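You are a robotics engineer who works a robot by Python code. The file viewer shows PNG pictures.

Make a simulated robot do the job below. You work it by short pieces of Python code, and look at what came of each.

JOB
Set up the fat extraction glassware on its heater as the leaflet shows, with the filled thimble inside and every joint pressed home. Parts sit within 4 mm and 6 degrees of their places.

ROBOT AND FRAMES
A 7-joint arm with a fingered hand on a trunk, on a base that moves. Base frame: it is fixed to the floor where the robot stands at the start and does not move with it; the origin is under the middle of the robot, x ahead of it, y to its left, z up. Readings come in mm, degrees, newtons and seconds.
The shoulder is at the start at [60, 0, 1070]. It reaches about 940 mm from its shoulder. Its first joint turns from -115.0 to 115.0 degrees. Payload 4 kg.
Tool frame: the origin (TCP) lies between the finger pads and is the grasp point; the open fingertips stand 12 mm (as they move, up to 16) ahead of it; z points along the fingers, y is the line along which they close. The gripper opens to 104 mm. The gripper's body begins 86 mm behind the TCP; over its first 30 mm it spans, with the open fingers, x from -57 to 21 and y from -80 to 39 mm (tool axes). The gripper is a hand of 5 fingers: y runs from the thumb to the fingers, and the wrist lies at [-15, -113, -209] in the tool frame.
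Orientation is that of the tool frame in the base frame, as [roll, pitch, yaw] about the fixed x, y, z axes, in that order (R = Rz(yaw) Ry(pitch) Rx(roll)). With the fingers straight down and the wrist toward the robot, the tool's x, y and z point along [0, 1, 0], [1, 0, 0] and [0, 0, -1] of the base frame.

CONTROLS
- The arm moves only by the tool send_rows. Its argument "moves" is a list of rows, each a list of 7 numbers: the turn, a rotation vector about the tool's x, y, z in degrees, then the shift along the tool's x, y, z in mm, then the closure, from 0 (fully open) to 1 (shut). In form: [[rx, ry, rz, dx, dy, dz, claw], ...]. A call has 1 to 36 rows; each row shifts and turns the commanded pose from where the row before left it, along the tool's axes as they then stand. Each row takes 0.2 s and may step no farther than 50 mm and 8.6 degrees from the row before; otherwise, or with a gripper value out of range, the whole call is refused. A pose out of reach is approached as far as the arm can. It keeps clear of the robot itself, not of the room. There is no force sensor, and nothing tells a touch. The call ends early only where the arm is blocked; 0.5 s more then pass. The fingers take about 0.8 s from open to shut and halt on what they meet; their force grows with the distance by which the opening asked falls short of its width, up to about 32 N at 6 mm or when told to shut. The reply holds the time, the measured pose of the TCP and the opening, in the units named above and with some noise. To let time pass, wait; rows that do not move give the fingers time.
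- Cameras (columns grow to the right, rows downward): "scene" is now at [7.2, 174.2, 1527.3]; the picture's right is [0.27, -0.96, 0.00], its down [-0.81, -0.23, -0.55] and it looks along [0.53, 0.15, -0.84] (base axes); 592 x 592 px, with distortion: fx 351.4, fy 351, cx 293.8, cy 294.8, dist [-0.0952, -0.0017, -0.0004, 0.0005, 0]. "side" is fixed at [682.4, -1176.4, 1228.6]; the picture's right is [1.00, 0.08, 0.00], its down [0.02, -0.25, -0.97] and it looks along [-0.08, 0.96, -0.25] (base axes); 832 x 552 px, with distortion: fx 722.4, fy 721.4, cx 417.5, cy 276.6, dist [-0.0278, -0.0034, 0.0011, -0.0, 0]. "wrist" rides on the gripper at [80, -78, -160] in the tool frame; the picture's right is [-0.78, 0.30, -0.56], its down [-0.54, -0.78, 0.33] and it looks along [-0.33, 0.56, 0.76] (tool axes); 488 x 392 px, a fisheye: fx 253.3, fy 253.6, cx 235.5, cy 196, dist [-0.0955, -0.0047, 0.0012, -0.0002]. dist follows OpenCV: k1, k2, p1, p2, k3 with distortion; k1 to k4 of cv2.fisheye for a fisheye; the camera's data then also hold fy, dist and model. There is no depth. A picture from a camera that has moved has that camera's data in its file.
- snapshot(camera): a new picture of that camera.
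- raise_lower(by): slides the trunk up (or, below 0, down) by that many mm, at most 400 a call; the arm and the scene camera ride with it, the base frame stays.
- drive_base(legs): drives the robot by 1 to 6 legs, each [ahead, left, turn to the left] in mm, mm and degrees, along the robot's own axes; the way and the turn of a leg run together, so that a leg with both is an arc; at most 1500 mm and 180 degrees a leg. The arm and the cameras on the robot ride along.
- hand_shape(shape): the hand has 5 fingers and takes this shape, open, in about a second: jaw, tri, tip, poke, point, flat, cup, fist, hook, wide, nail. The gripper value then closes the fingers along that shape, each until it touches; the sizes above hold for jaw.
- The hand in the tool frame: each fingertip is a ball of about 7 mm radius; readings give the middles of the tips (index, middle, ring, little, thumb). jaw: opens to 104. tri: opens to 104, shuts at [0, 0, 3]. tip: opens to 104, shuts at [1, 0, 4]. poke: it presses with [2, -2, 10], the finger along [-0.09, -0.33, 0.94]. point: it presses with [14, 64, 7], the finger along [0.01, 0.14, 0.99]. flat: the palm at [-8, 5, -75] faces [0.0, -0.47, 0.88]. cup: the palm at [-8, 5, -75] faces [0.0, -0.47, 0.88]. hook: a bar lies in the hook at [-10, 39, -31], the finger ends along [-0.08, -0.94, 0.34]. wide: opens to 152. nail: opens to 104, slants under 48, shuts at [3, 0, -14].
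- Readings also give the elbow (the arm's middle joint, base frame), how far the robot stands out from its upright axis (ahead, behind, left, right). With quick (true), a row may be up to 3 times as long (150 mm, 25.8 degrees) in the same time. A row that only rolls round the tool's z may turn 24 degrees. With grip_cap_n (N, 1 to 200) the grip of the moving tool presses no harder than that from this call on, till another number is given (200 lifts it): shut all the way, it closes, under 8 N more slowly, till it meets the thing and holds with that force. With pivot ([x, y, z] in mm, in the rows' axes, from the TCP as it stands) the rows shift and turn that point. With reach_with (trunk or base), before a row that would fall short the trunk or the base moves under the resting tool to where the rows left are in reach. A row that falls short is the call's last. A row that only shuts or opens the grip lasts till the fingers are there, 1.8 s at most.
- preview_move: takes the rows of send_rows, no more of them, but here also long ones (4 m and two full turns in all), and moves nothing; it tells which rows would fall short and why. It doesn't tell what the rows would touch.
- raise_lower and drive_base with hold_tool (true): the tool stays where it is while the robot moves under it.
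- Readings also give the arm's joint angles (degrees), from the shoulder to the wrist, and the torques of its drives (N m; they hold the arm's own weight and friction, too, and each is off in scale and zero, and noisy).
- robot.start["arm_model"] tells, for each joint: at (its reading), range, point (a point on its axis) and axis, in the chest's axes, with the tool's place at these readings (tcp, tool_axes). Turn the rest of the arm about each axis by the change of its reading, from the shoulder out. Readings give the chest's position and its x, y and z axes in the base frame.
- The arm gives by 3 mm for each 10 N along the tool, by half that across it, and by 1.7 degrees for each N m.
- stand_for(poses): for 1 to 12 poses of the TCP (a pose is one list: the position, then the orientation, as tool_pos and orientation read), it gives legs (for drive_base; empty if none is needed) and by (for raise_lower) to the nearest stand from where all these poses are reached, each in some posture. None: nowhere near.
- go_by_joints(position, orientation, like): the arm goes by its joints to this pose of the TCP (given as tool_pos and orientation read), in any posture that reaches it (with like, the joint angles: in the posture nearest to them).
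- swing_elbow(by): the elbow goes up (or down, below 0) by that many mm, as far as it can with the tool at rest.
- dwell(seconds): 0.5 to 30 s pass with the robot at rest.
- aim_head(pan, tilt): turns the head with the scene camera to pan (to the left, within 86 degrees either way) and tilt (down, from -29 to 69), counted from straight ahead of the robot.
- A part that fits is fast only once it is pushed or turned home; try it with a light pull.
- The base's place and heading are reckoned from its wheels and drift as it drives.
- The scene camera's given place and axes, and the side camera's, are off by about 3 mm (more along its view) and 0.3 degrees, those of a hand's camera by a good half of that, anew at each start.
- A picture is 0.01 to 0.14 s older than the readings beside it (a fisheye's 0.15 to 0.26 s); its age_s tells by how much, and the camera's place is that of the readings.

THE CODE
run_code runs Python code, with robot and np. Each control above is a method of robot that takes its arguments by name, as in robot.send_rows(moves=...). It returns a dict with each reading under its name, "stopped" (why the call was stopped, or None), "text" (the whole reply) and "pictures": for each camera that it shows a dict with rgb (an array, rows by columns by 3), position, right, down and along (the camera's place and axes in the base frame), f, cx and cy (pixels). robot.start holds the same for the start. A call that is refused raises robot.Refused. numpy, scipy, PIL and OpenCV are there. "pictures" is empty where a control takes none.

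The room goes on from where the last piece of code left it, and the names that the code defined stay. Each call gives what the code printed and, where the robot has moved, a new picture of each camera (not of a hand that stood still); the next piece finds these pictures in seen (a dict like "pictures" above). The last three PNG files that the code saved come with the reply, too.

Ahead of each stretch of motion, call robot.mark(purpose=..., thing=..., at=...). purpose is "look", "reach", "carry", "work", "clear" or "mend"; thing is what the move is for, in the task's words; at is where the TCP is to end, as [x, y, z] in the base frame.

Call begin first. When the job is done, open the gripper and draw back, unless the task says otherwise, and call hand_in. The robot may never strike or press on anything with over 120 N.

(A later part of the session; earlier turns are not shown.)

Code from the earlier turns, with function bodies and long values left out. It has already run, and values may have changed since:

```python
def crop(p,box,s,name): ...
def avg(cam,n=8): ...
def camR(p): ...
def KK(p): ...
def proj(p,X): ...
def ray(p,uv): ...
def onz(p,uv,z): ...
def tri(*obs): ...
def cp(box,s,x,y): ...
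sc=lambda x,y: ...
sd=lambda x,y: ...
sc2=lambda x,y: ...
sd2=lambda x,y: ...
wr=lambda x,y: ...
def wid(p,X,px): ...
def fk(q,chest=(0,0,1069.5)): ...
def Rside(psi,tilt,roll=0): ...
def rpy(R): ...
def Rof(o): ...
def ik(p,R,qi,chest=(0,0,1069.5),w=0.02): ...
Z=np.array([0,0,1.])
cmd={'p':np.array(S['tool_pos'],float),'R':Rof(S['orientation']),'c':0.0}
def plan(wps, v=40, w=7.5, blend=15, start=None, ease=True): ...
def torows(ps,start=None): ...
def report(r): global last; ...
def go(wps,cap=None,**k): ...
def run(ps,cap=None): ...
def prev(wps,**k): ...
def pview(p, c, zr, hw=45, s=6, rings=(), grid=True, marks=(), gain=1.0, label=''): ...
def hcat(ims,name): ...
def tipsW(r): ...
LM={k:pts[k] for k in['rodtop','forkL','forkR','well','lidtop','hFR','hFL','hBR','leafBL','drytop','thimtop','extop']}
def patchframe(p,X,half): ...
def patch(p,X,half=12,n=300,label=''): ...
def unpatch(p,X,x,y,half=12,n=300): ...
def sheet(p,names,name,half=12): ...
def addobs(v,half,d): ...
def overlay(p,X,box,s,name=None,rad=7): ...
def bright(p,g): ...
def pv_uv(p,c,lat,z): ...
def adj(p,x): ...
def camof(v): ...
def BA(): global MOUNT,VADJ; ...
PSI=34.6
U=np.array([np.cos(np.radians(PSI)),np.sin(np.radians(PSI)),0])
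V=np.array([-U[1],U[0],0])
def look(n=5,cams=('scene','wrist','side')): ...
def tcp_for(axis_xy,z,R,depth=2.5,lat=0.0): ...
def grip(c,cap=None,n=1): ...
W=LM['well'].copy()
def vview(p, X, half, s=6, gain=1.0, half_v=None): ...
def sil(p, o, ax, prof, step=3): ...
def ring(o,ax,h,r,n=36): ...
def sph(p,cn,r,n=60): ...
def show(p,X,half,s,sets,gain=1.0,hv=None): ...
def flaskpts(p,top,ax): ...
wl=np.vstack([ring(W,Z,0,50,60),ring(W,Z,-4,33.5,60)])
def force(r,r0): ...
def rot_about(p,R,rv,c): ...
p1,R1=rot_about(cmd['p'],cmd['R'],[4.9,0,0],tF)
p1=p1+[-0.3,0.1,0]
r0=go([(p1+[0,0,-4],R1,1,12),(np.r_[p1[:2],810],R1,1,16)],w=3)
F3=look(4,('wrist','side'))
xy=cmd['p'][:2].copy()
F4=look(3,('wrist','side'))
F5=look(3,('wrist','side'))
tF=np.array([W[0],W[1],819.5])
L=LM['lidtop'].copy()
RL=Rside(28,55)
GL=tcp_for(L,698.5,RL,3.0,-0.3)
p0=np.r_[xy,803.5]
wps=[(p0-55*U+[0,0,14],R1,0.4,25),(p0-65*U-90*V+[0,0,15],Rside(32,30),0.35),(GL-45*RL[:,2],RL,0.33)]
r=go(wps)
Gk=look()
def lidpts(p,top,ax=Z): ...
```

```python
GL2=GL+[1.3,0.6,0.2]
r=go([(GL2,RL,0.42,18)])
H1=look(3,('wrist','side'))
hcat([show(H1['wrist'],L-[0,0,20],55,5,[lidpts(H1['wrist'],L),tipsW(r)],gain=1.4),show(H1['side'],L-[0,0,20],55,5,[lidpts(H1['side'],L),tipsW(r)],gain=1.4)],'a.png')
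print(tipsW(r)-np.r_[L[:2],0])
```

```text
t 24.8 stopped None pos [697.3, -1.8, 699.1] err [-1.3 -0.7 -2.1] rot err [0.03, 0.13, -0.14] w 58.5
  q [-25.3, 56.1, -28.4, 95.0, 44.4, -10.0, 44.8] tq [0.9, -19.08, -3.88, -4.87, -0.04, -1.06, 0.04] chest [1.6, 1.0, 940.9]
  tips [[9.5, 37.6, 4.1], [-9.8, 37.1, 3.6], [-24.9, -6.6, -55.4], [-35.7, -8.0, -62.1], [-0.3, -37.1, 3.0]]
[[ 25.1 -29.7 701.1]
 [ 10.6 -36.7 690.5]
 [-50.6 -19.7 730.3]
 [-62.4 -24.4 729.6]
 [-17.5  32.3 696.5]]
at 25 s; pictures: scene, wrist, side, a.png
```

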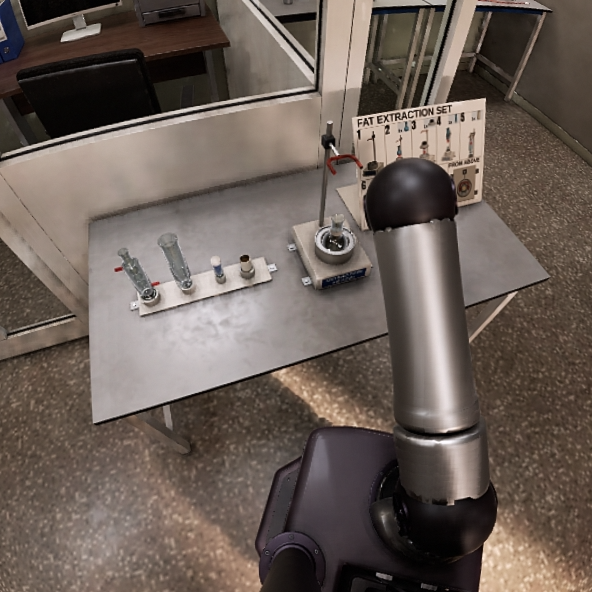

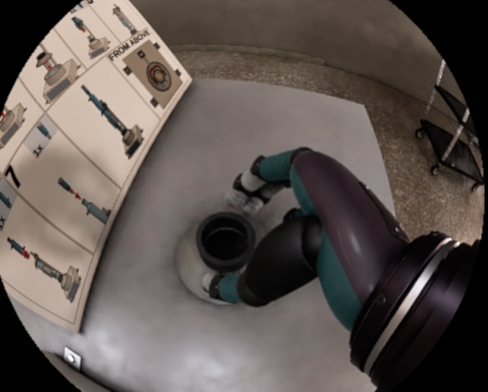

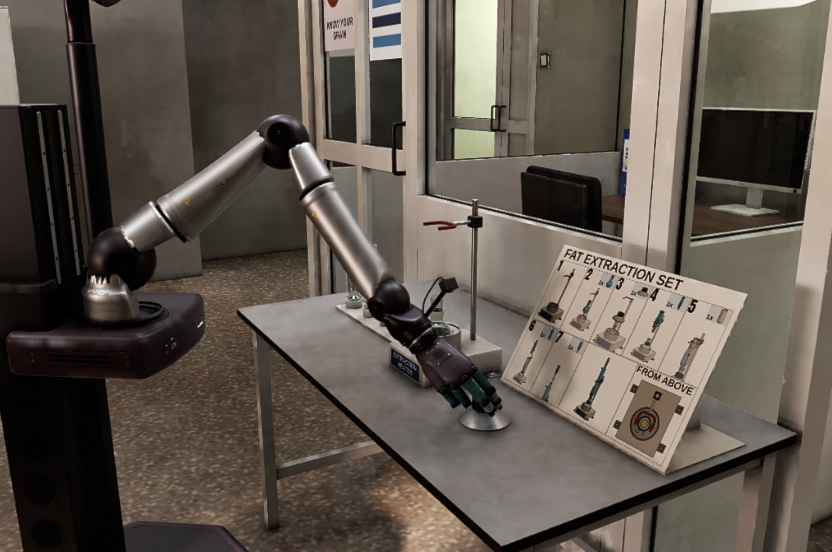

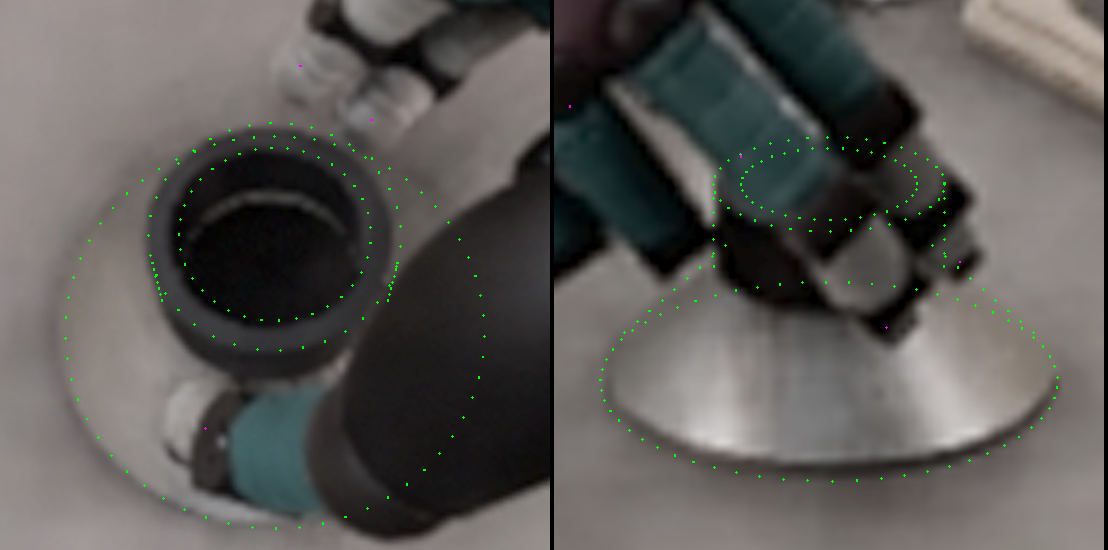

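```python
r=run([(GL2+[0,0,1.0],RL,1.0)],16)
H2=look(3,('wrist',))
pg=np.array(r['tool_pos']); 
robot.mark(purpose='carry',thing='lid',at=[W[0]-1.5,W[1]-1,783])
RLp=Rside(PSI,55); Q=RLp@RL.T
offL=Q@(np.r_[pg[:2]-L[:2]+[-0.3,0],0]); Pl=np.r_[W[:2],0]+offL
wps=[(GL2+[0,0,35],RL,1,22),(GL2+[0,0,150]+40*V,RL,1),(Pl-85*V-15*U+[0,0,874],RLp,1),(Pl+[0,0,872],RLp,1,28),(Pl+[0,0,864],RLp,1,12)]
prev(wps)
r=go(wps,v=38)
I=look()
tL=np.r_[W[:2],705.3+r['tool_pos'][2]-pg[2]]
hcat([show(I[k],tL-[0,0,35],58,5,[lidpts(I[k],tL),np.vstack([flaskpts(I[k],tF,Z),wl])],gain=1.3,hv=75) for k in('wrist','side','scene')],'a.png')
```

```text
t 26.3 stopped None pos [697.4, -1.7, 698.9] err [-1.2 -0.6 -3.3] rot err [0.03, 0.13, -0.14] w 39.2
  q [-25.3, 56.2, -28.4, 95.0, 44.4, -10.1, 44.8] tq [0.68, -19.58, -4.31, -4.83, -0.06, -1.08, 0.03] chest [1.6, 1.0, 940.9]
  tips [[8.4, 26.3, 4.5], [-8.4, 26.2, 2.9], [-24.5, -7.0, -58.7], [-36.4, -8.5, -64.5], [0.5, -28.0, 2.4]]
14 rows: every row is in reach
fingertips at the last pose, as now bent (base frame): [[620.0, 213.0, 865.0], [608.0, 205.0, 856.0], [549.0, 204.0, 896.0], [538.0, 197.0, 895.0], [583.0, 253.0, 861.0]]
t 29.8 stopped None pos [596.5, 231.2, 863.9] err [-1.3  2.1 -0.1] rot err [0.19, 0.01, -0.19] w 37.5
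  q [-84.1, 58.2, -77.5, 100.7, 43.5, 26.0, 70.7] tq [0.58, -14.88, -7.8, -4.67, -0.17, -1.01, 0.06] chest [0.6, 1.9, 941.3]
  tips [[8.4, 26.3, 4.5], [-9.3, 26.8, 3.8], [-25.7, -5.3, -65.2], [-37.0, -6.6, -71.6], [0.5, -28.0, 2.4]]
at 30 s; pictures: scene, wrist, side, a.png
```

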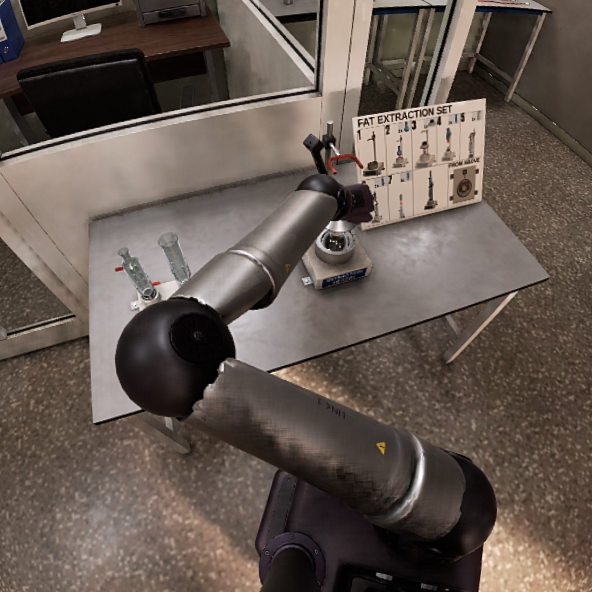

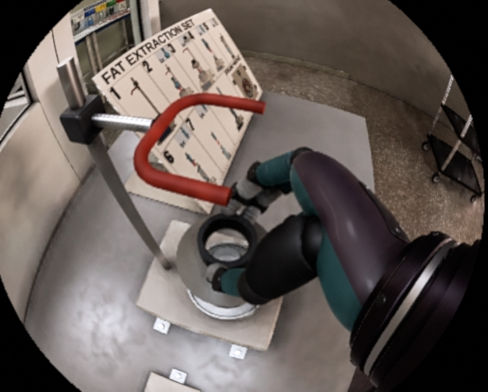

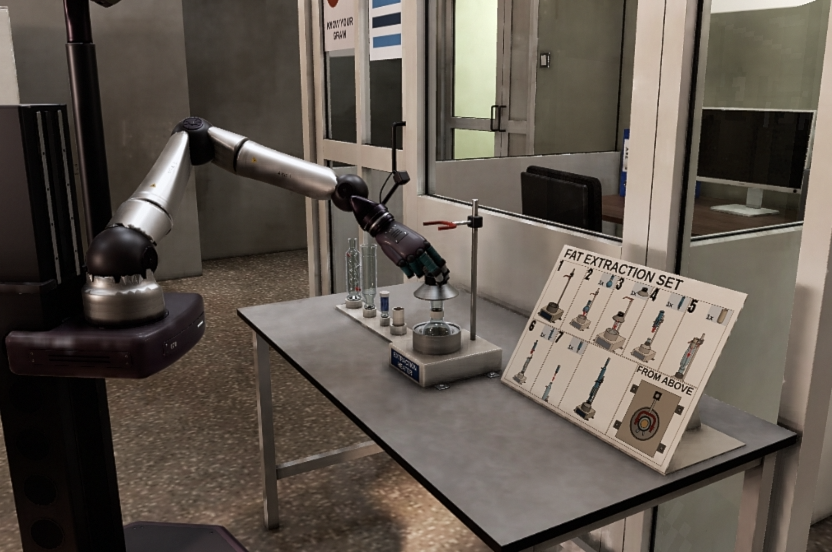

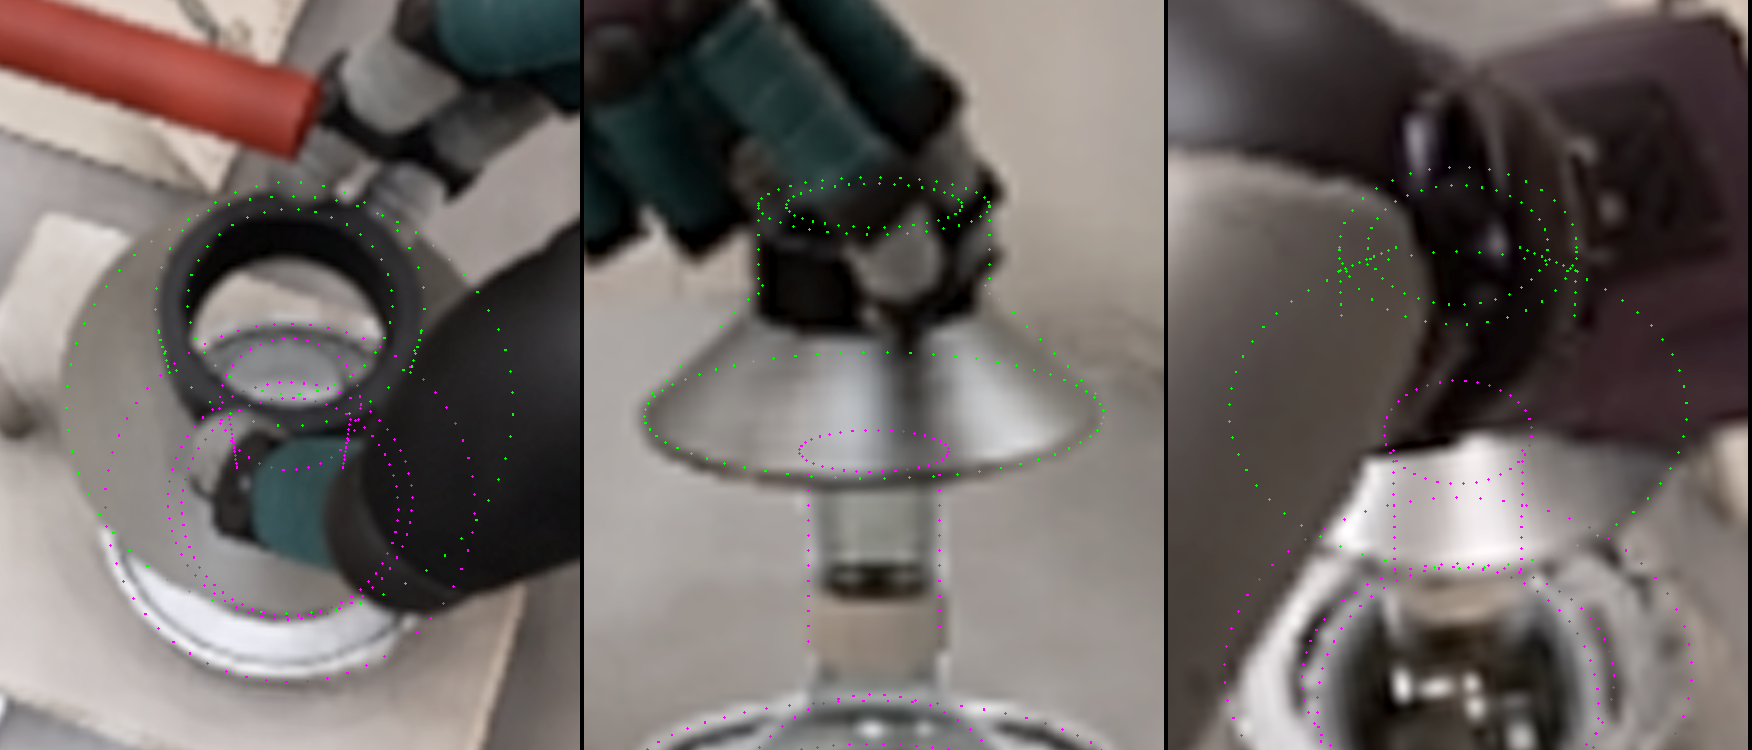

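```python
xy=cmd['p'][:2]+[0.9,-1.3]
r0=go([(np.r_[xy,850],RLp,1,14),(np.r_[xy,792],RLp,1,17)])
I2=look(4)
tL=np.r_[W[:2],704.0+r0['tool_pos'][2]-pg[2]]
hcat([show(I2[k],tL-[0,0,25],58,5,[lidpts(I2[k],tL),np.vstack([ring(tF,Z,0,15),ring(W,Z,0,50,60)])],gain=1.3,hv=65) for k in('wrist','side','scene')],'a.png')
```

```text
t 31.5 stopped None pos [599.2, 227.6, 791.8] err [ 0.5 -0.2 -0.2] rot err [0.19, 0.01, -0.19] w 37.3
  q [-80.3, 62.5, -68.4, 102.4, 47.7, 17.2, 71.0] tq [1.08, -16.71, -7.81, -3.48, -0.15, -1.09, -0.01] chest [0.6, 2.0, 941.3]
  tips [[8.4, 26.3, 4.5], [-9.3, 26.8, 3.8], [-25.7, -5.3, -65.2], [-37.0, -6.6, -71.6], [0.5, -28.0, 2.4]]
at 32 s; pictures: scene, wrist, side, a.png
```

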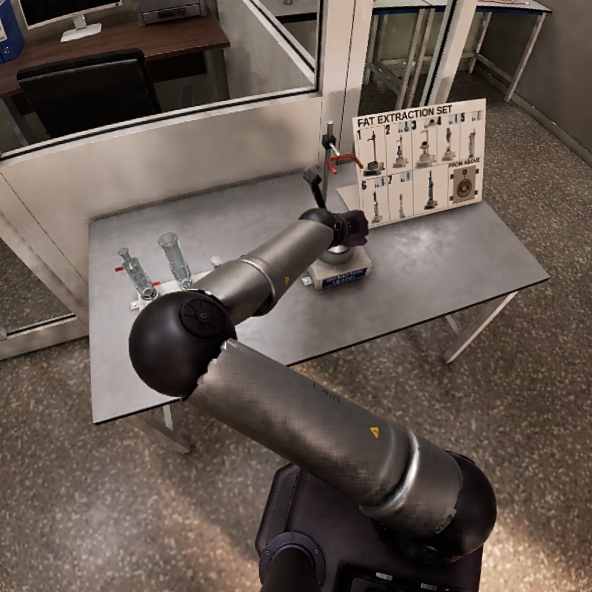

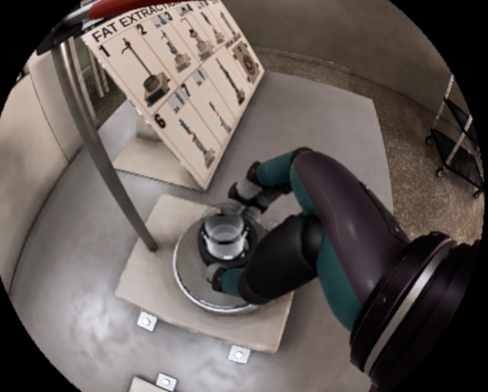

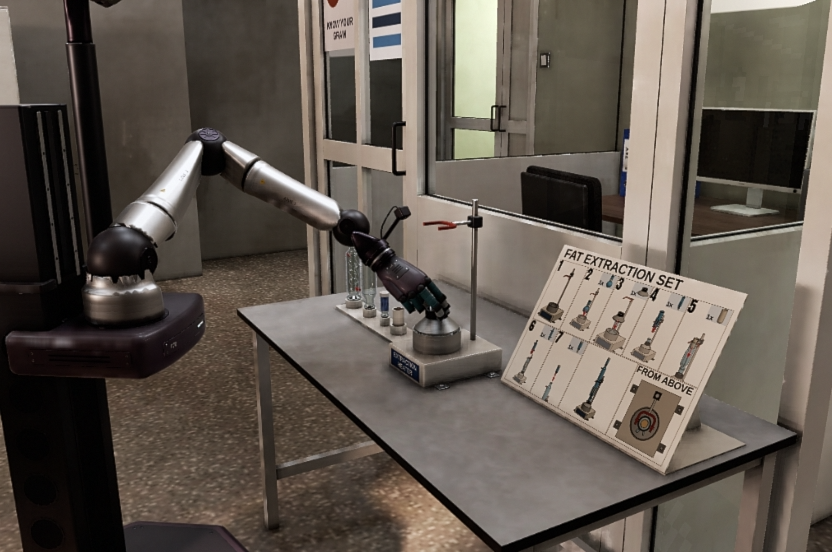

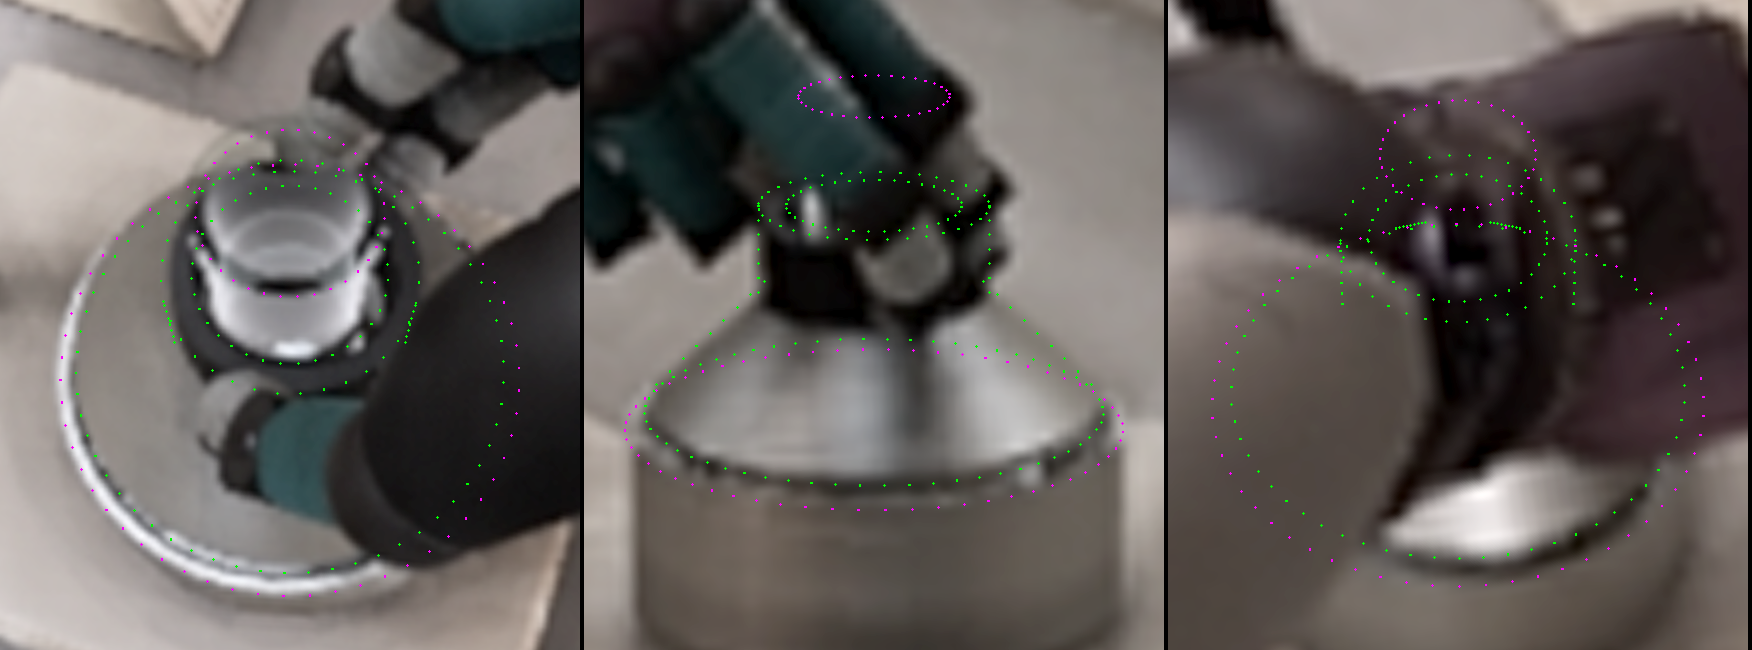

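```python
xy=xy+[-0.6,0.4]
r=go([(np.r_[xy,780.5],RLp,1,5)]); force(r,r0)
I3=look(4)
tL=np.r_[W[:2],789.5]
hcat([show(I3[k],tL-[0,0,25],58,5,[lidpts(I3[k],tL),np.vstack([ring(tF,Z,0,15),ring(W,Z,0,50,60)])],gain=1.3,hv=65) for k in('wrist','side','scene')],'a.png')
```

```text
t 32.7 stopped None pos [599.0, 228.1, 785.1] err [ 0.9 -0.1  4.6] rot err [0.17, -0.25, -0.1] w 37.6
  q [-80.0, 63.2, -67.4, 102.5, 48.2, 15.9, 71.2] tq [-0.13, -13.47, -4.44, -1.31, -0.17, 0.28, -0.07] chest [0.2, 1.8, 941.5]
  tips [[8.4, 26.3, 4.5], [-9.3, 26.8, 3.8], [-25.7, -5.3, -65.2], [-37.0, -6.6, -71.6], [0.5, -28.0, 2.4]]
  force by hand on world [-1.8  0.3 -7.5]
at 33 s; pictures: scene, wrist, side, a.png
```

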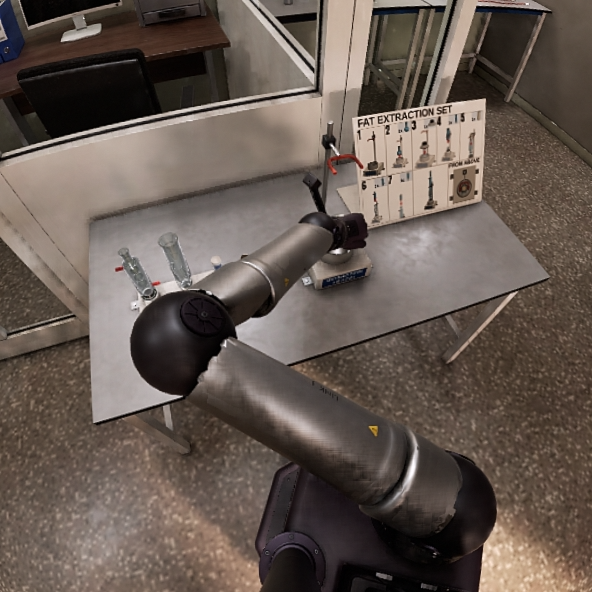

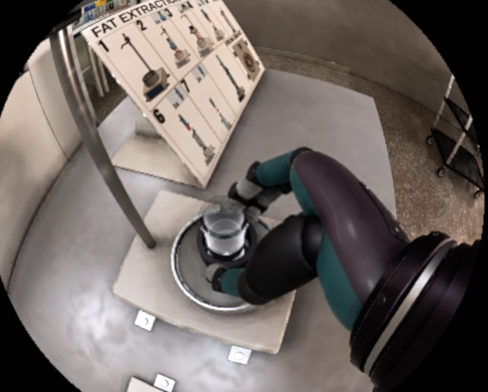

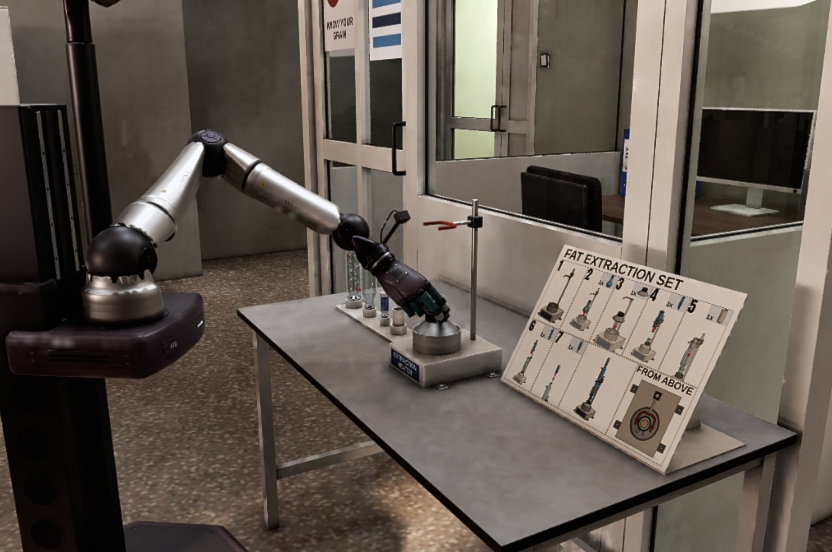

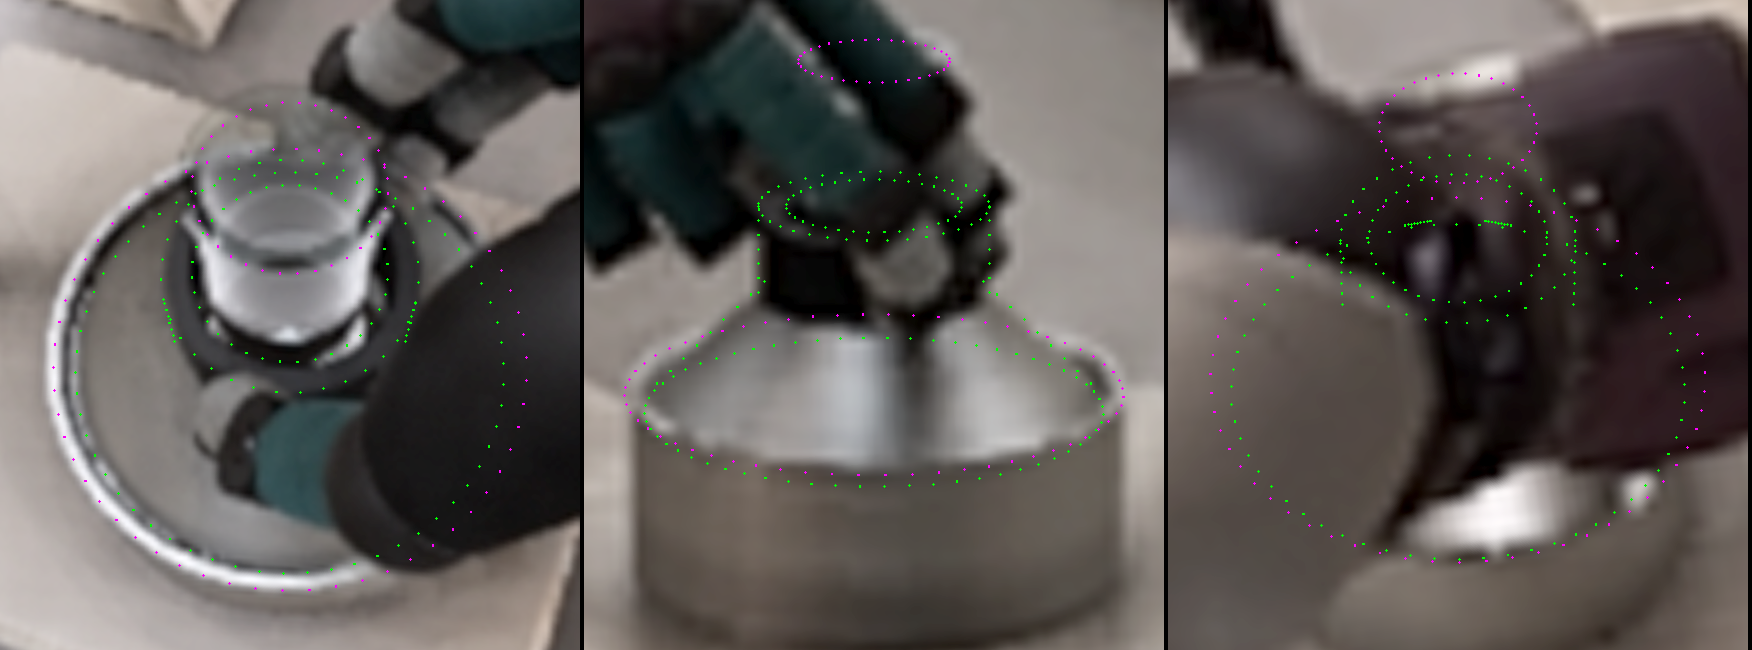

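```python
robot.mark(purpose='work',thing='lid',at=[xy[0],xy[1],785])
r=go([(np.r_[xy,777.5],RLp,1,4)]); force(r,r0)
I4=look(3,('wrist','side'))
r=go([(np.r_[xy,790],RLp,1,7)]); force(r,r0)
I5=look(3,('wrist','side'))
hcat([show(Ik['side'],tL-[0,0,25],58,5,[lidpts(Ik['side'],tL)],gain=1.3,hv=45) for Ik in(I3,I4,I5)],'a.png')
hcat([show(Ik['wrist'],tL-[0,0,25],58,5,[lidpts(Ik['wrist'],tL)],gain=1.3,hv=65) for Ik in(I3,I4,I5)],'b.png')
```

```text
t 33.5 stopped None pos [598.9, 227.9, 784.6] err [ 0.8 -0.3  7.1] rot err [0.15, -0.5, -0.02] w 37.7
  q [-80.0, 63.4, -67.3, 102.5, 48.2, 15.6, 71.3] tq [0.63, -11.69, -1.37, -1.05, -0.15, 1.11, -0.17] chest [0.4, 1.1, 940.4]
  tips [[8.9, 24.8, 4.1], [-9.1, 24.8, 4.3], [-25.7, -5.3, -65.2], [-37.0, -6.6, -71.6], [0.9, -28.1, 3.3]]
  force by hand on world [  1.8   1.1 -15.4]
t 34.6 stopped None pos [598.3, 228.1, 789.5] err [ 0.2 -0.1 -0.5] rot err [0.14, 0.09, -0.09] w 37.7
  q [-80.2, 62.7, -68.0, 102.4, 47.7, 16.9, 71.2] tq [0.75, -16.81, -8.19, -3.11, -0.21, -1.03, 0.0] chest [0.1, 2.0, 940.2]
  tips [[8.9, 24.8, 4.1], [-8.2, 25.4, 4.8], [-25.7, -5.3, -65.2], [-37.0, -6.6, -71.6], [-0.4, -27.6, 3.0]]
  force by hand on world [-1.8 -0.4  1.3]
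at 35 s; pictures: scene, wrist, side, a.png, b.png
```

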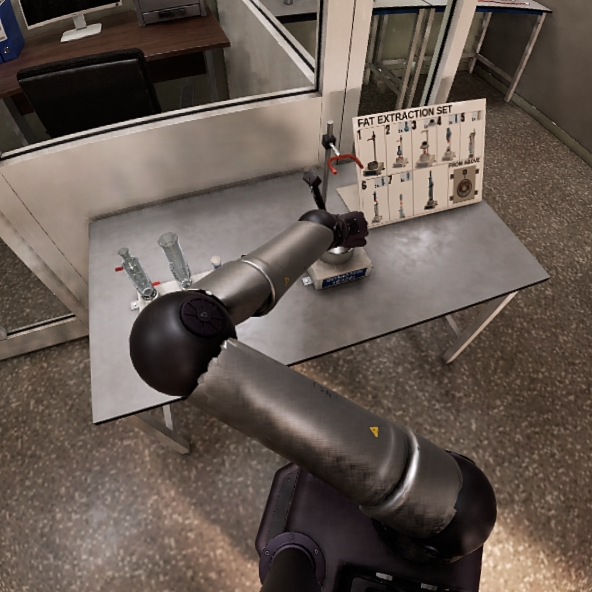

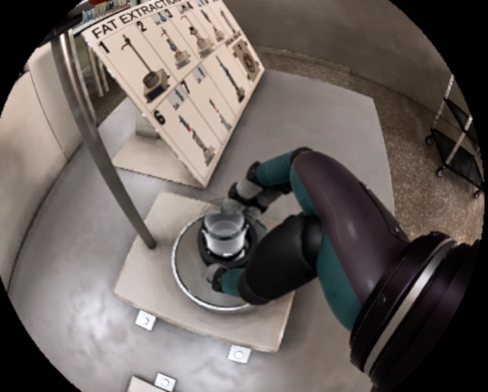

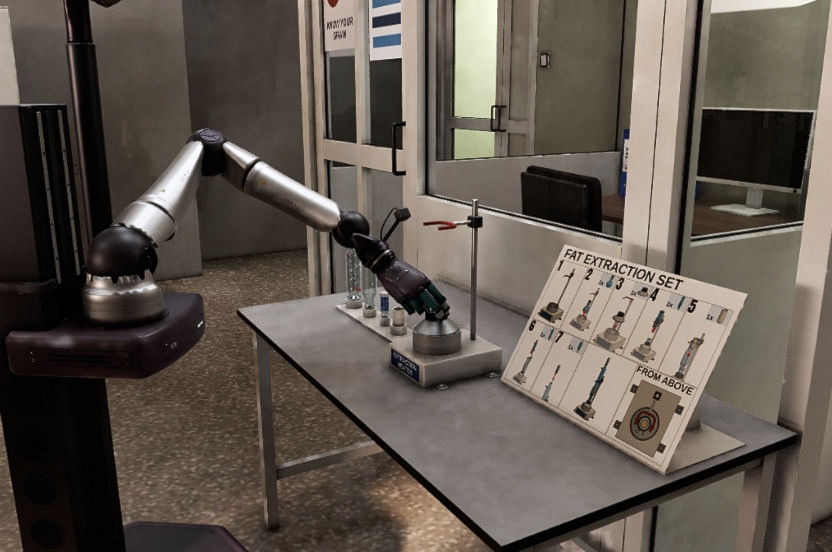

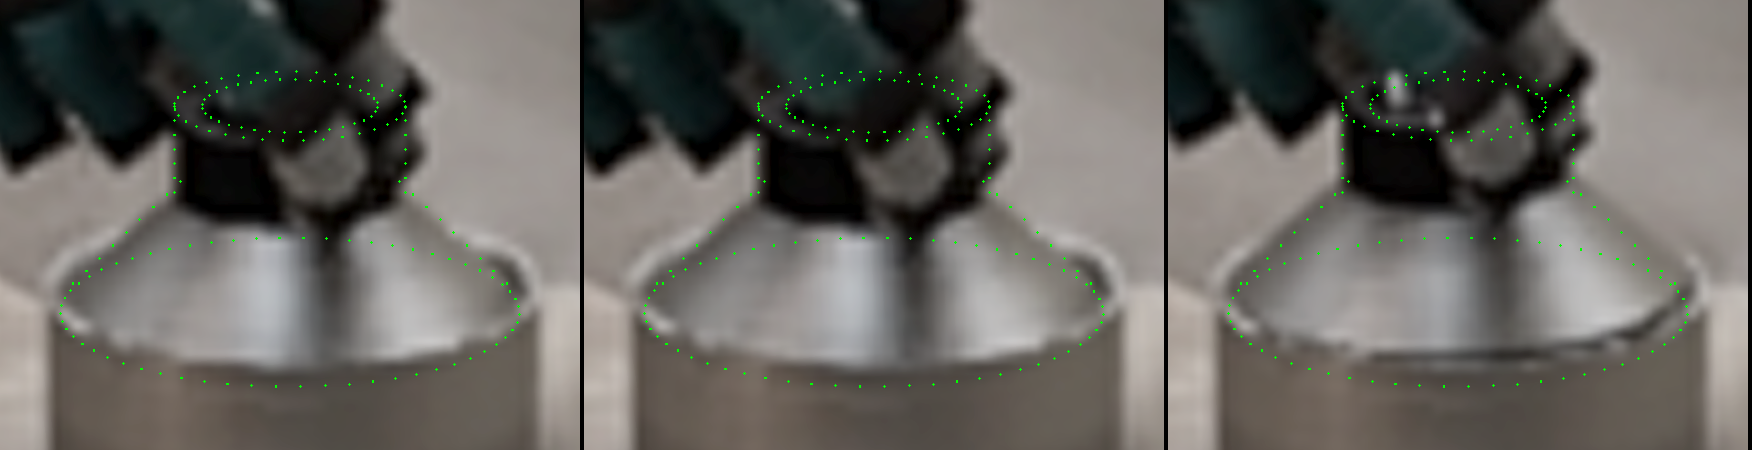

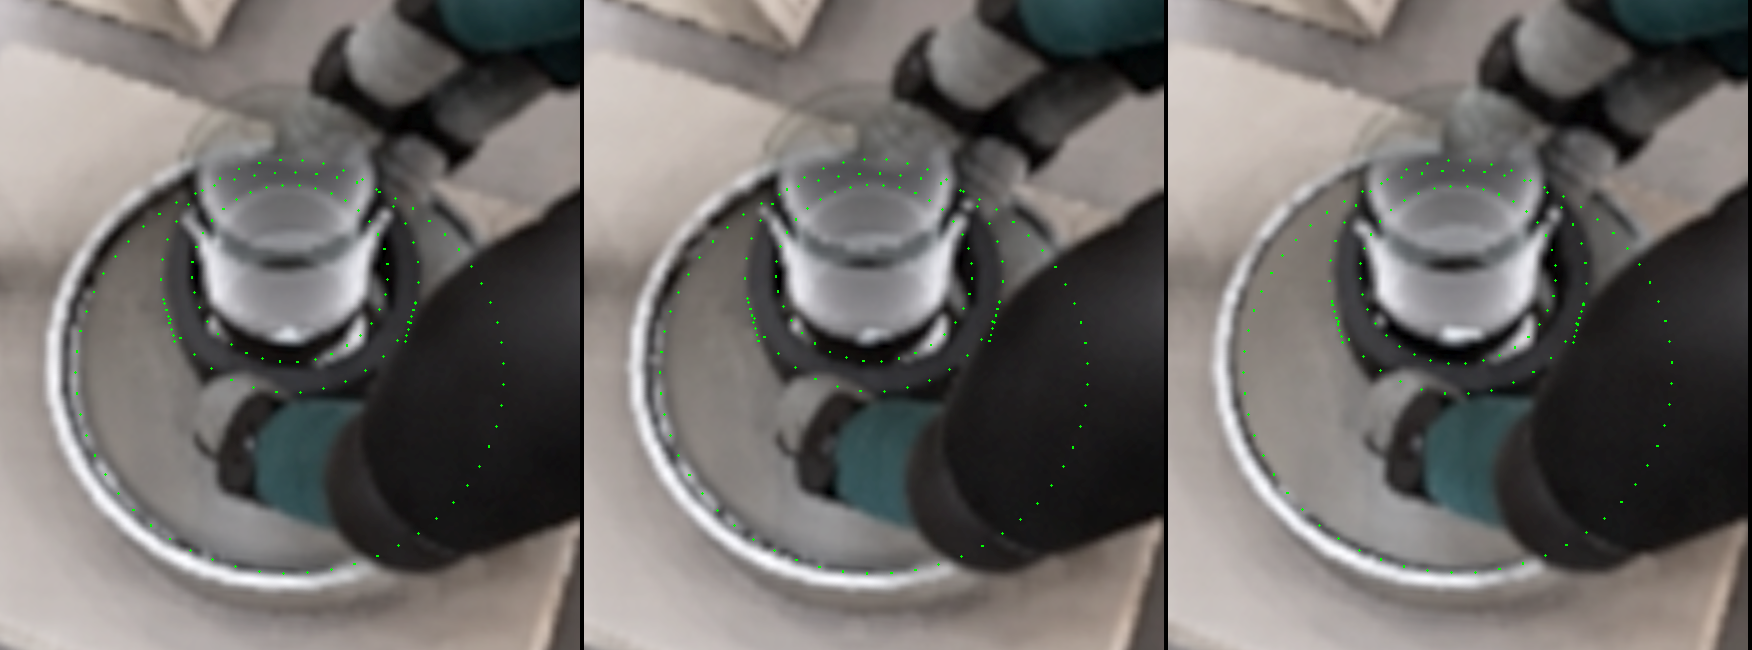

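```python
r=go([(np.r_[xy,775.5],RLp,1,5)]); force(r,r0)
robot.mark(purpose='clear',thing='lid',at=(np.r_[xy,785]-70*U+[0,0,50]).tolist())
r=run([(np.r_[xy,781],RLp,1),(np.r_[xy,785.5],RLp,1),(np.r_[xy,786],RLp,0.5),(np.r_[xy,787],RLp,0.36)])
```

```text
t 36.1 stopped None pos [597.6, 228.2, 783.0] err [-0.5 -0.   7.5] rot err [0.33, -0.62, 0.04] w 38.2
  q [-79.8, 63.2, -66.8, 102.6, 48.2, 15.1, 71.2] tq [0.31, -10.81, -0.61, -0.49, -0.2, 1.33, -0.24] chest [1.1, 1.2, 941.7]
  tips [[8.9, 24.8, 4.1], [-7.0, 24.8, 2.8], [-25.7, -5.3, -65.2], [-37.0, -6.6, -71.6], [1.0, -27.9, 2.9]]
  force by hand on world [  1.6   1.2 -17.3]
t 38.0 stopped None pos [596.0, 229.7, 786.1] err [-2.1  1.5 -0.9] rot err [0.12, -0.04, -0.24] w 64.5
  q [-80.3, 62.8, -67.7, 102.6, 47.7, 16.5, 71.4] tq [0.37, -15.96, -7.83, -3.46, -0.19, -0.86, 0.03] chest [0.0, 3.0, 941.1]
  tips [[9.1, 39.4, 3.5], [-8.7, 40.3, 3.9], [-24.9, -7.4, -55.0], [-37.2, -8.1, -62.9], [-0.1, -40.8, 2.5]]
at 38 s; pictures: scene, wrist, side
```

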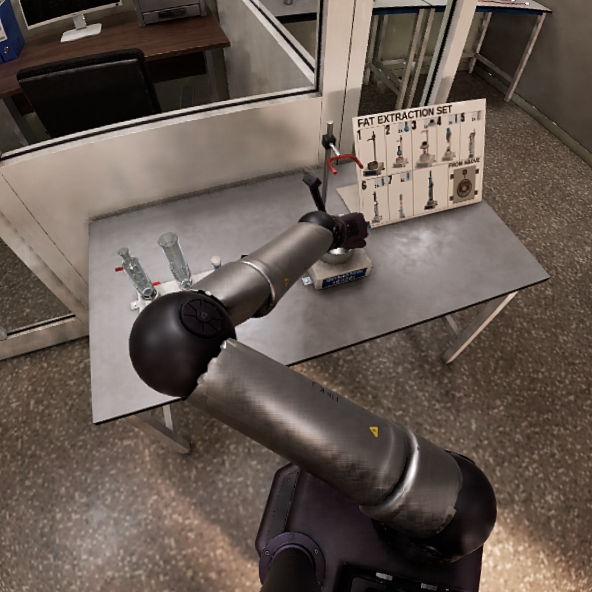

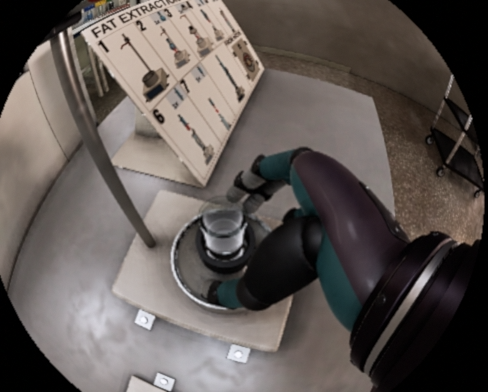

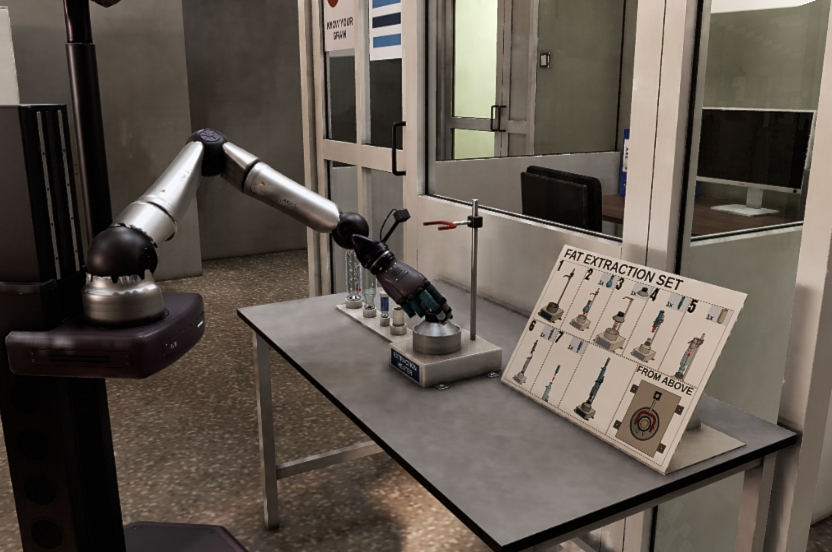

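```python
EX=LM['extop'].copy(); RE=Rside(PSI,0)
GE=tcp_for(EX,780,RE,3.0,-0.3)
robot.mark(purpose='reach',thing='extractor',at=GE.tolist())
p0=cmd['p'].copy()
wps=[(p0-55*U+[0,0,45],RLp,0.33,22),(p0-70*U+130*V+[0,0,50],Rside(PSI,35),0.33),(GE-80*U-50*V+[0,0,10],Rside(PSI,4),0.35),(GE-55*U,RE,0.37,30)]
prev(wps)
r=go(wps,v=42)
J=look()
def extpts(p,top,ax=Z): return np.vstack([ring(top,ax,0,20.5),sil(p,top,ax,[(-130,19),(-5,19)],5)])
hcat([show(J['wrist'],EX-[0,0,85],45,5,[extpts(J['wrist'],EX),tipsW(r)],gain=1.2,hv=110),show(J['side'],EX-[0,0,85],45,5,[extpts(J['side'],EX),tipsW(r)],gain=1.2,hv=110),show(J['side'],tF-[0,0,40],55,5,[np.vstack([flaskpts(J['side'],tF,Z)]),lidpts(J['side'],tL)],hv=70),show(J['scene'],tF-[0,0,40],55,5,[np.vstack([flaskpts(J['scene'],tF,Z)]),lidpts(J['scene'],tL)],hv=70)],'a.png')
```

```text
16 rows: would fall short: row 7, 8, 9, 10, 11, 12, 13, 14, 15, 16 (row 7: the arm would meet the robot's body; short by 10.0 mm and 1.0 degrees; another posture of the arm reaches the last pose; with reach_with the robot looks for a place from which the rows are in reach)
fingertips at the last pose, as now bent (base frame): [[389.0, 498.0, 789.0], [388.0, 498.0, 771.0], [313.0, 503.0, 755.0], [306.0, 500.0, 743.0], [342.0, 564.0, 780.0]]
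t 40.4 stopped None pos [499.1, 257.8, 834.1] err [ 136.6 -269.9   54.1] rot err [-23.89, 35.15, 0.0] w 67.9
  q [-104.6, 61.4, -77.1, 119.9, 52.3, 9.2, 80.4] tq [0.97, -13.36, -6.93, -3.11, -0.1, -1.09, -0.05] chest [-0.3, 2.4, 940.8]
  tips [[8.3, 42.4, 3.8], [-8.8, 42.2, 2.7], [-24.7, -6.7, -55.7], [-36.1, -8.2, -62.2], [-0.1, -42.3, 3.8]]
at 40 s; pictures: scene, wrist, side
```

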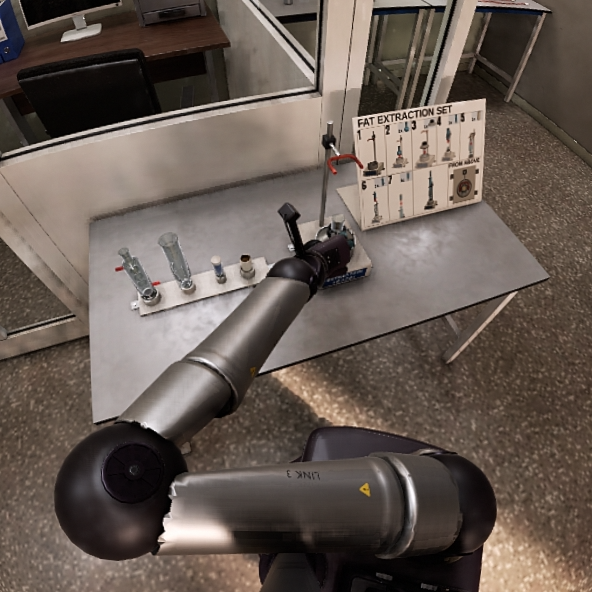

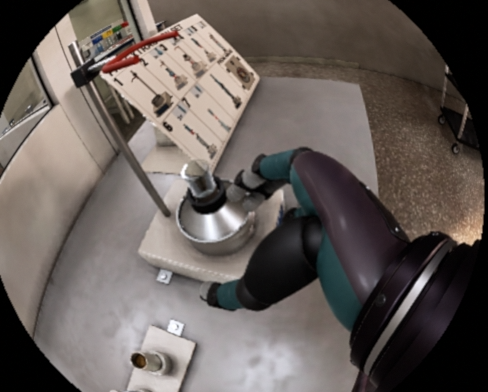

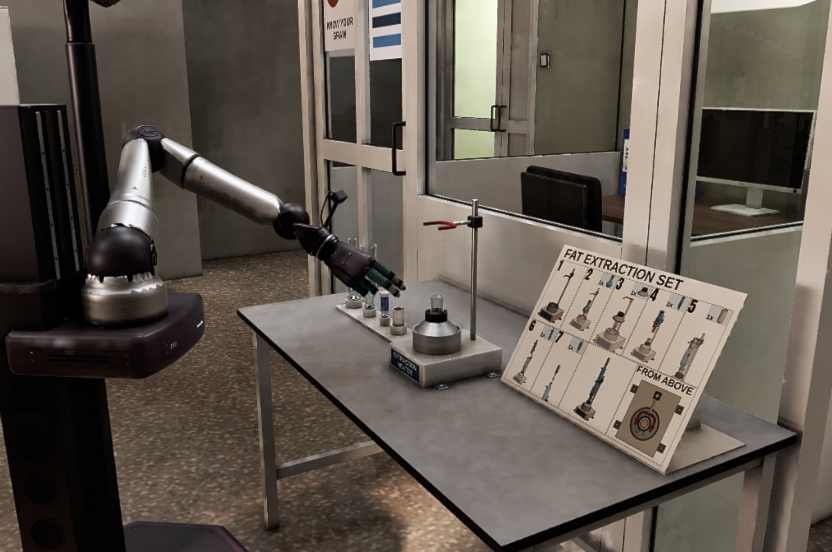

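```python
print(r['text'])
cmd['p']=np.array(r['tool_pos'],float); cmd['R']=Rof(r['orientation']); cmd['c']=0.34
qn=np.array(r['joint angles']); ch=r['chest position']
for tgt,Rt in[(GE-75*U,RE)]:
  for seed in ([-72,65,10,80,72,-91,50],[-85,65,-10,80,85,-80,60]):
    qg,e=ik(tgt,Rt,np.array(seed,float),ch); print(qg,e)
    for s_ in np.linspace(0,1,9):
        T,P,_=fk(qn+(qg-qn)*s_,ch); p=T[:3,3]; print('  u,v,z',np.array([p@U,p@V,p[2]]),'zax',np.round([T[:3,2]@U,T[:3,2]@V,T[2,2]],2).tolist(),'elbow',P[3],'wrist',np.array([P[5]@U,P[5]@V,P[5][2]]))
```

```text
t: 40.4
tool_pos: [499.1, 257.8, 834.1]
orientation: [-179.6, -47.5, 34.2]
gripper_width: 67.9
shape: tri
fingertips: [[8.3, 42.4, 3.8], [-8.8, 42.2, 2.7], [-24.7, -6.7, -55.7], [-36.1, -8.2, -62.2], [-0.1, -42.3, 3.8]]
joint angles: [-104.6, 61.4, -77.1, 119.9, 52.3, 9.2, 80.4]
joint torques: [0.97, -13.36, -6.93, -3.11, -0.1, -1.09, -0.05]
elbow: [-16.5, 295.9, 1106.7]
out of reach, approached as far as the arm can: row 7 (row 7: the arm would meet the robot's body; short by 20.0 mm and 3.0 degrees)
joints allow a turn about the tool's z of: [260.0, -290.0]
trunk travel left (down, up): [-520.0, 470.0]
robot x, y, heading: [4.0, -0.3, 0.0]
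stands out: [542.0, 276.0, 374.0, 276.0]
chest position: [-0.3, 2.4, 940.8]
chest axes: [[1.0, 0.0, -0.0004], [0.0, 1.0, -0.002], [0.0004, 0.002, 1.0]]
head pan, tilt: [16.0, 56.9]
[-75.   69.1  13.1  83.3  77.2 -96.9  60.2] 0.0013782810868269123
  u,v,z [555.9 -71.8 834.9] zax [0.74, 0.0, -0.67] elbow [ -17.7  298.  1108.8] wrist [391.4  40.8 965.8]
  u,v,z [598.2 -23.8 806.5] zax [0.78, 0.09, -0.62] elbow [   1.1  305.1 1103.7] wrist [409.4  68.2 919.4]
  u,v,z [626.4  29.7 779. ] zax [0.81, 0.17, -0.55] elbow [  20.6  310.9 1098.5] wrist [418.6  99.  873.2]
  u,v,z [640.8  83.6 757.2] zax [0.85, 0.25, -0.47] elbow [  40.6  315.4 1093.3] wrist [419.4 133.5 830.5]
  u,v,z [643.2 132.8 744.2] zax [0.88, 0.3, -0.36] elbow [  60.9  318.5 1088. ] wrist [413.4 171.7 794.5]
  u,v,z [636.2 173.3 741.1] zax [0.92, 0.31, -0.25] elbow [  81.6  320.1 1082.7] wrist [402.6 213.  768.2]
  u,v,z [622.  202.9 747.3] zax [0.96, 0.26, -0.14] elbow [ 102.5  320.3 1077.3] wrist [389.7 256.3 753.7]
  u,v,z [602.3 220.8 760.9] zax [0.99, 0.15, -0.05] elbow [ 123.5  319.1 1071.9] wrist [377.5 300.  752.5]
  u,v,z [578.1 228.5 780. ] zax [1.0, 0.0, -0.0] elbow [ 144.5  316.4 1066.4] wrist [368.8 341.9 765. ]
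[-88.3  68.3  -5.8  83.3  91.3 -84.6  61.4] 0.0007721901875938497
  u,v,z [555.9 -71.8 834.9] zax [0.74, 0.0, -0.67] elbow [ -17.7  298.  1108.8] wrist [391.4  40.8 965.8]
  u,v,z [599.8 -20.4 820.9] zax [0.8, 0.09, -0.6] elbow [  -7.6  303.  1104.2] wrist [409.   71.5 930.5]
  u,v,z [629.9  33.6 807.4] zax [0.84, 0.17, -0.51] elbow [   2.7  307.6 1099.6] wrist [419.6 105.1 894.4]
  u,v,z [646.5  85.4 796.2] zax [0.88, 0.24, -0.41] elbow [  13.3  311.7 1094.9] wrist [423.4 141.1 859.5]
  u,v,z [651.  131.3 788.2] zax [0.91, 0.27, -0.3] elbow [  24.2  315.4 1090.2] wrist [420.8 179.3 827.8]
  u,v,z [645.1 168.7 783.2] zax [0.94, 0.27, -0.19] elbow [  35.2  318.7 1085.4] wrist [412.7 219.1 801. ]
  u,v,z [630.1 196.8 780.6] zax [0.97, 0.22, -0.1] elbow [  46.5  321.5 1080.7] wrist [400.2 260.  780.9]
  u,v,z [607.5 216.1 779.6] zax [0.99, 0.13, -0.03] elbow [  57.9  323.8 1075.9] wrist [385.  301.3 768.7]
  u,v,z [578.1 228.5 780. ] zax [1.0, 0.0, -0.0] elbow [  69.4  325.6 1071. ] wrist [368.8 341.9 765. ]
at 40 s; pictures: none, as the robot has not moved
```

```python
def sgo(wps,cap=None,**k):
    pr=prev(wps,**k)
    if 'every row is in reach' not in pr['text']: print('NOT MOVED'); return None
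    return go(wps,cap=cap,**k)
robot.mark(purpose='mend',thing='elbow posture, on the way to the extractor',at=cmd['p'].tolist())
r=robot.swing_elbow(by=120); report(r); print(r['elbow'])
cmd['p']=np.array(r['tool_pos'],float); cmd['R']=Rof(r['orientation'])
robot.mark(purpose='reach',thing='extractor',at=GE.tolist())
p0=cmd['p'].copy()
wps=[(p0+100*V+[0,0,0],Rside(PSI,28),0.33),(GE-80*U-50*V+[0,0,10],Rside(PSI,4),0.35),(GE-55*U,RE,0.37,30)]
r=sgo(wps,v=42)
if r:
    J=look()
    hcat([show(J['wrist'],EX-[0,0,85],45,5,[extpts(J['wrist'],EX),tipsW(r)],gain=1.2,hv=110),show(J['side'],EX-[0,0,85],45,5,[extpts(J['side'],EX),tipsW(r)],gain=1.2,hv=110)],'a.png') if 'extpts' in dir() else None
```

```text
t 42.7 stopped None pos [500.1, 258.4, 834.0] err [ 1.   0.6 -0.1] rot err [0.0, 0.0, 0.0] w 67.9
  q [-100.4, 50.7, -68.3, 119.9, -38.6, 7.4, 165.4] tq [0.88, -12.78, -5.87, -3.6, -0.26, 0.37, 0.02] chest [-0.3, 2.3, 940.6]
  tips [[8.3, 42.4, 3.8], [-8.8, 42.2, 2.7], [-24.7, -6.7, -55.7], [-36.1, -8.2, -62.2], [-0.1, -42.3, 3.8]]
[9.1, 265.4, 1164.3]
11 rows: would fall short: row 2, 3, 4, 5, 6, 7, 8, 9, 10, 11 (row 2: the arm would meet the robot's body; short by 13.0 mm and 2.0 degrees; another posture of the arm reaches the last pose; with reach_with the robot looks for a place from which the rows are in reach)
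fingertips at the last pose, as now bent (base frame): [[390.0, 495.0, 789.0], [389.0, 494.0, 771.0], [313.0, 502.0, 755.0], [307.0, 499.0, 744.0], [341.0, 563.0, 780.0]]
NOT MOVED
at 43 s; pictures: scene, wrist, side
```

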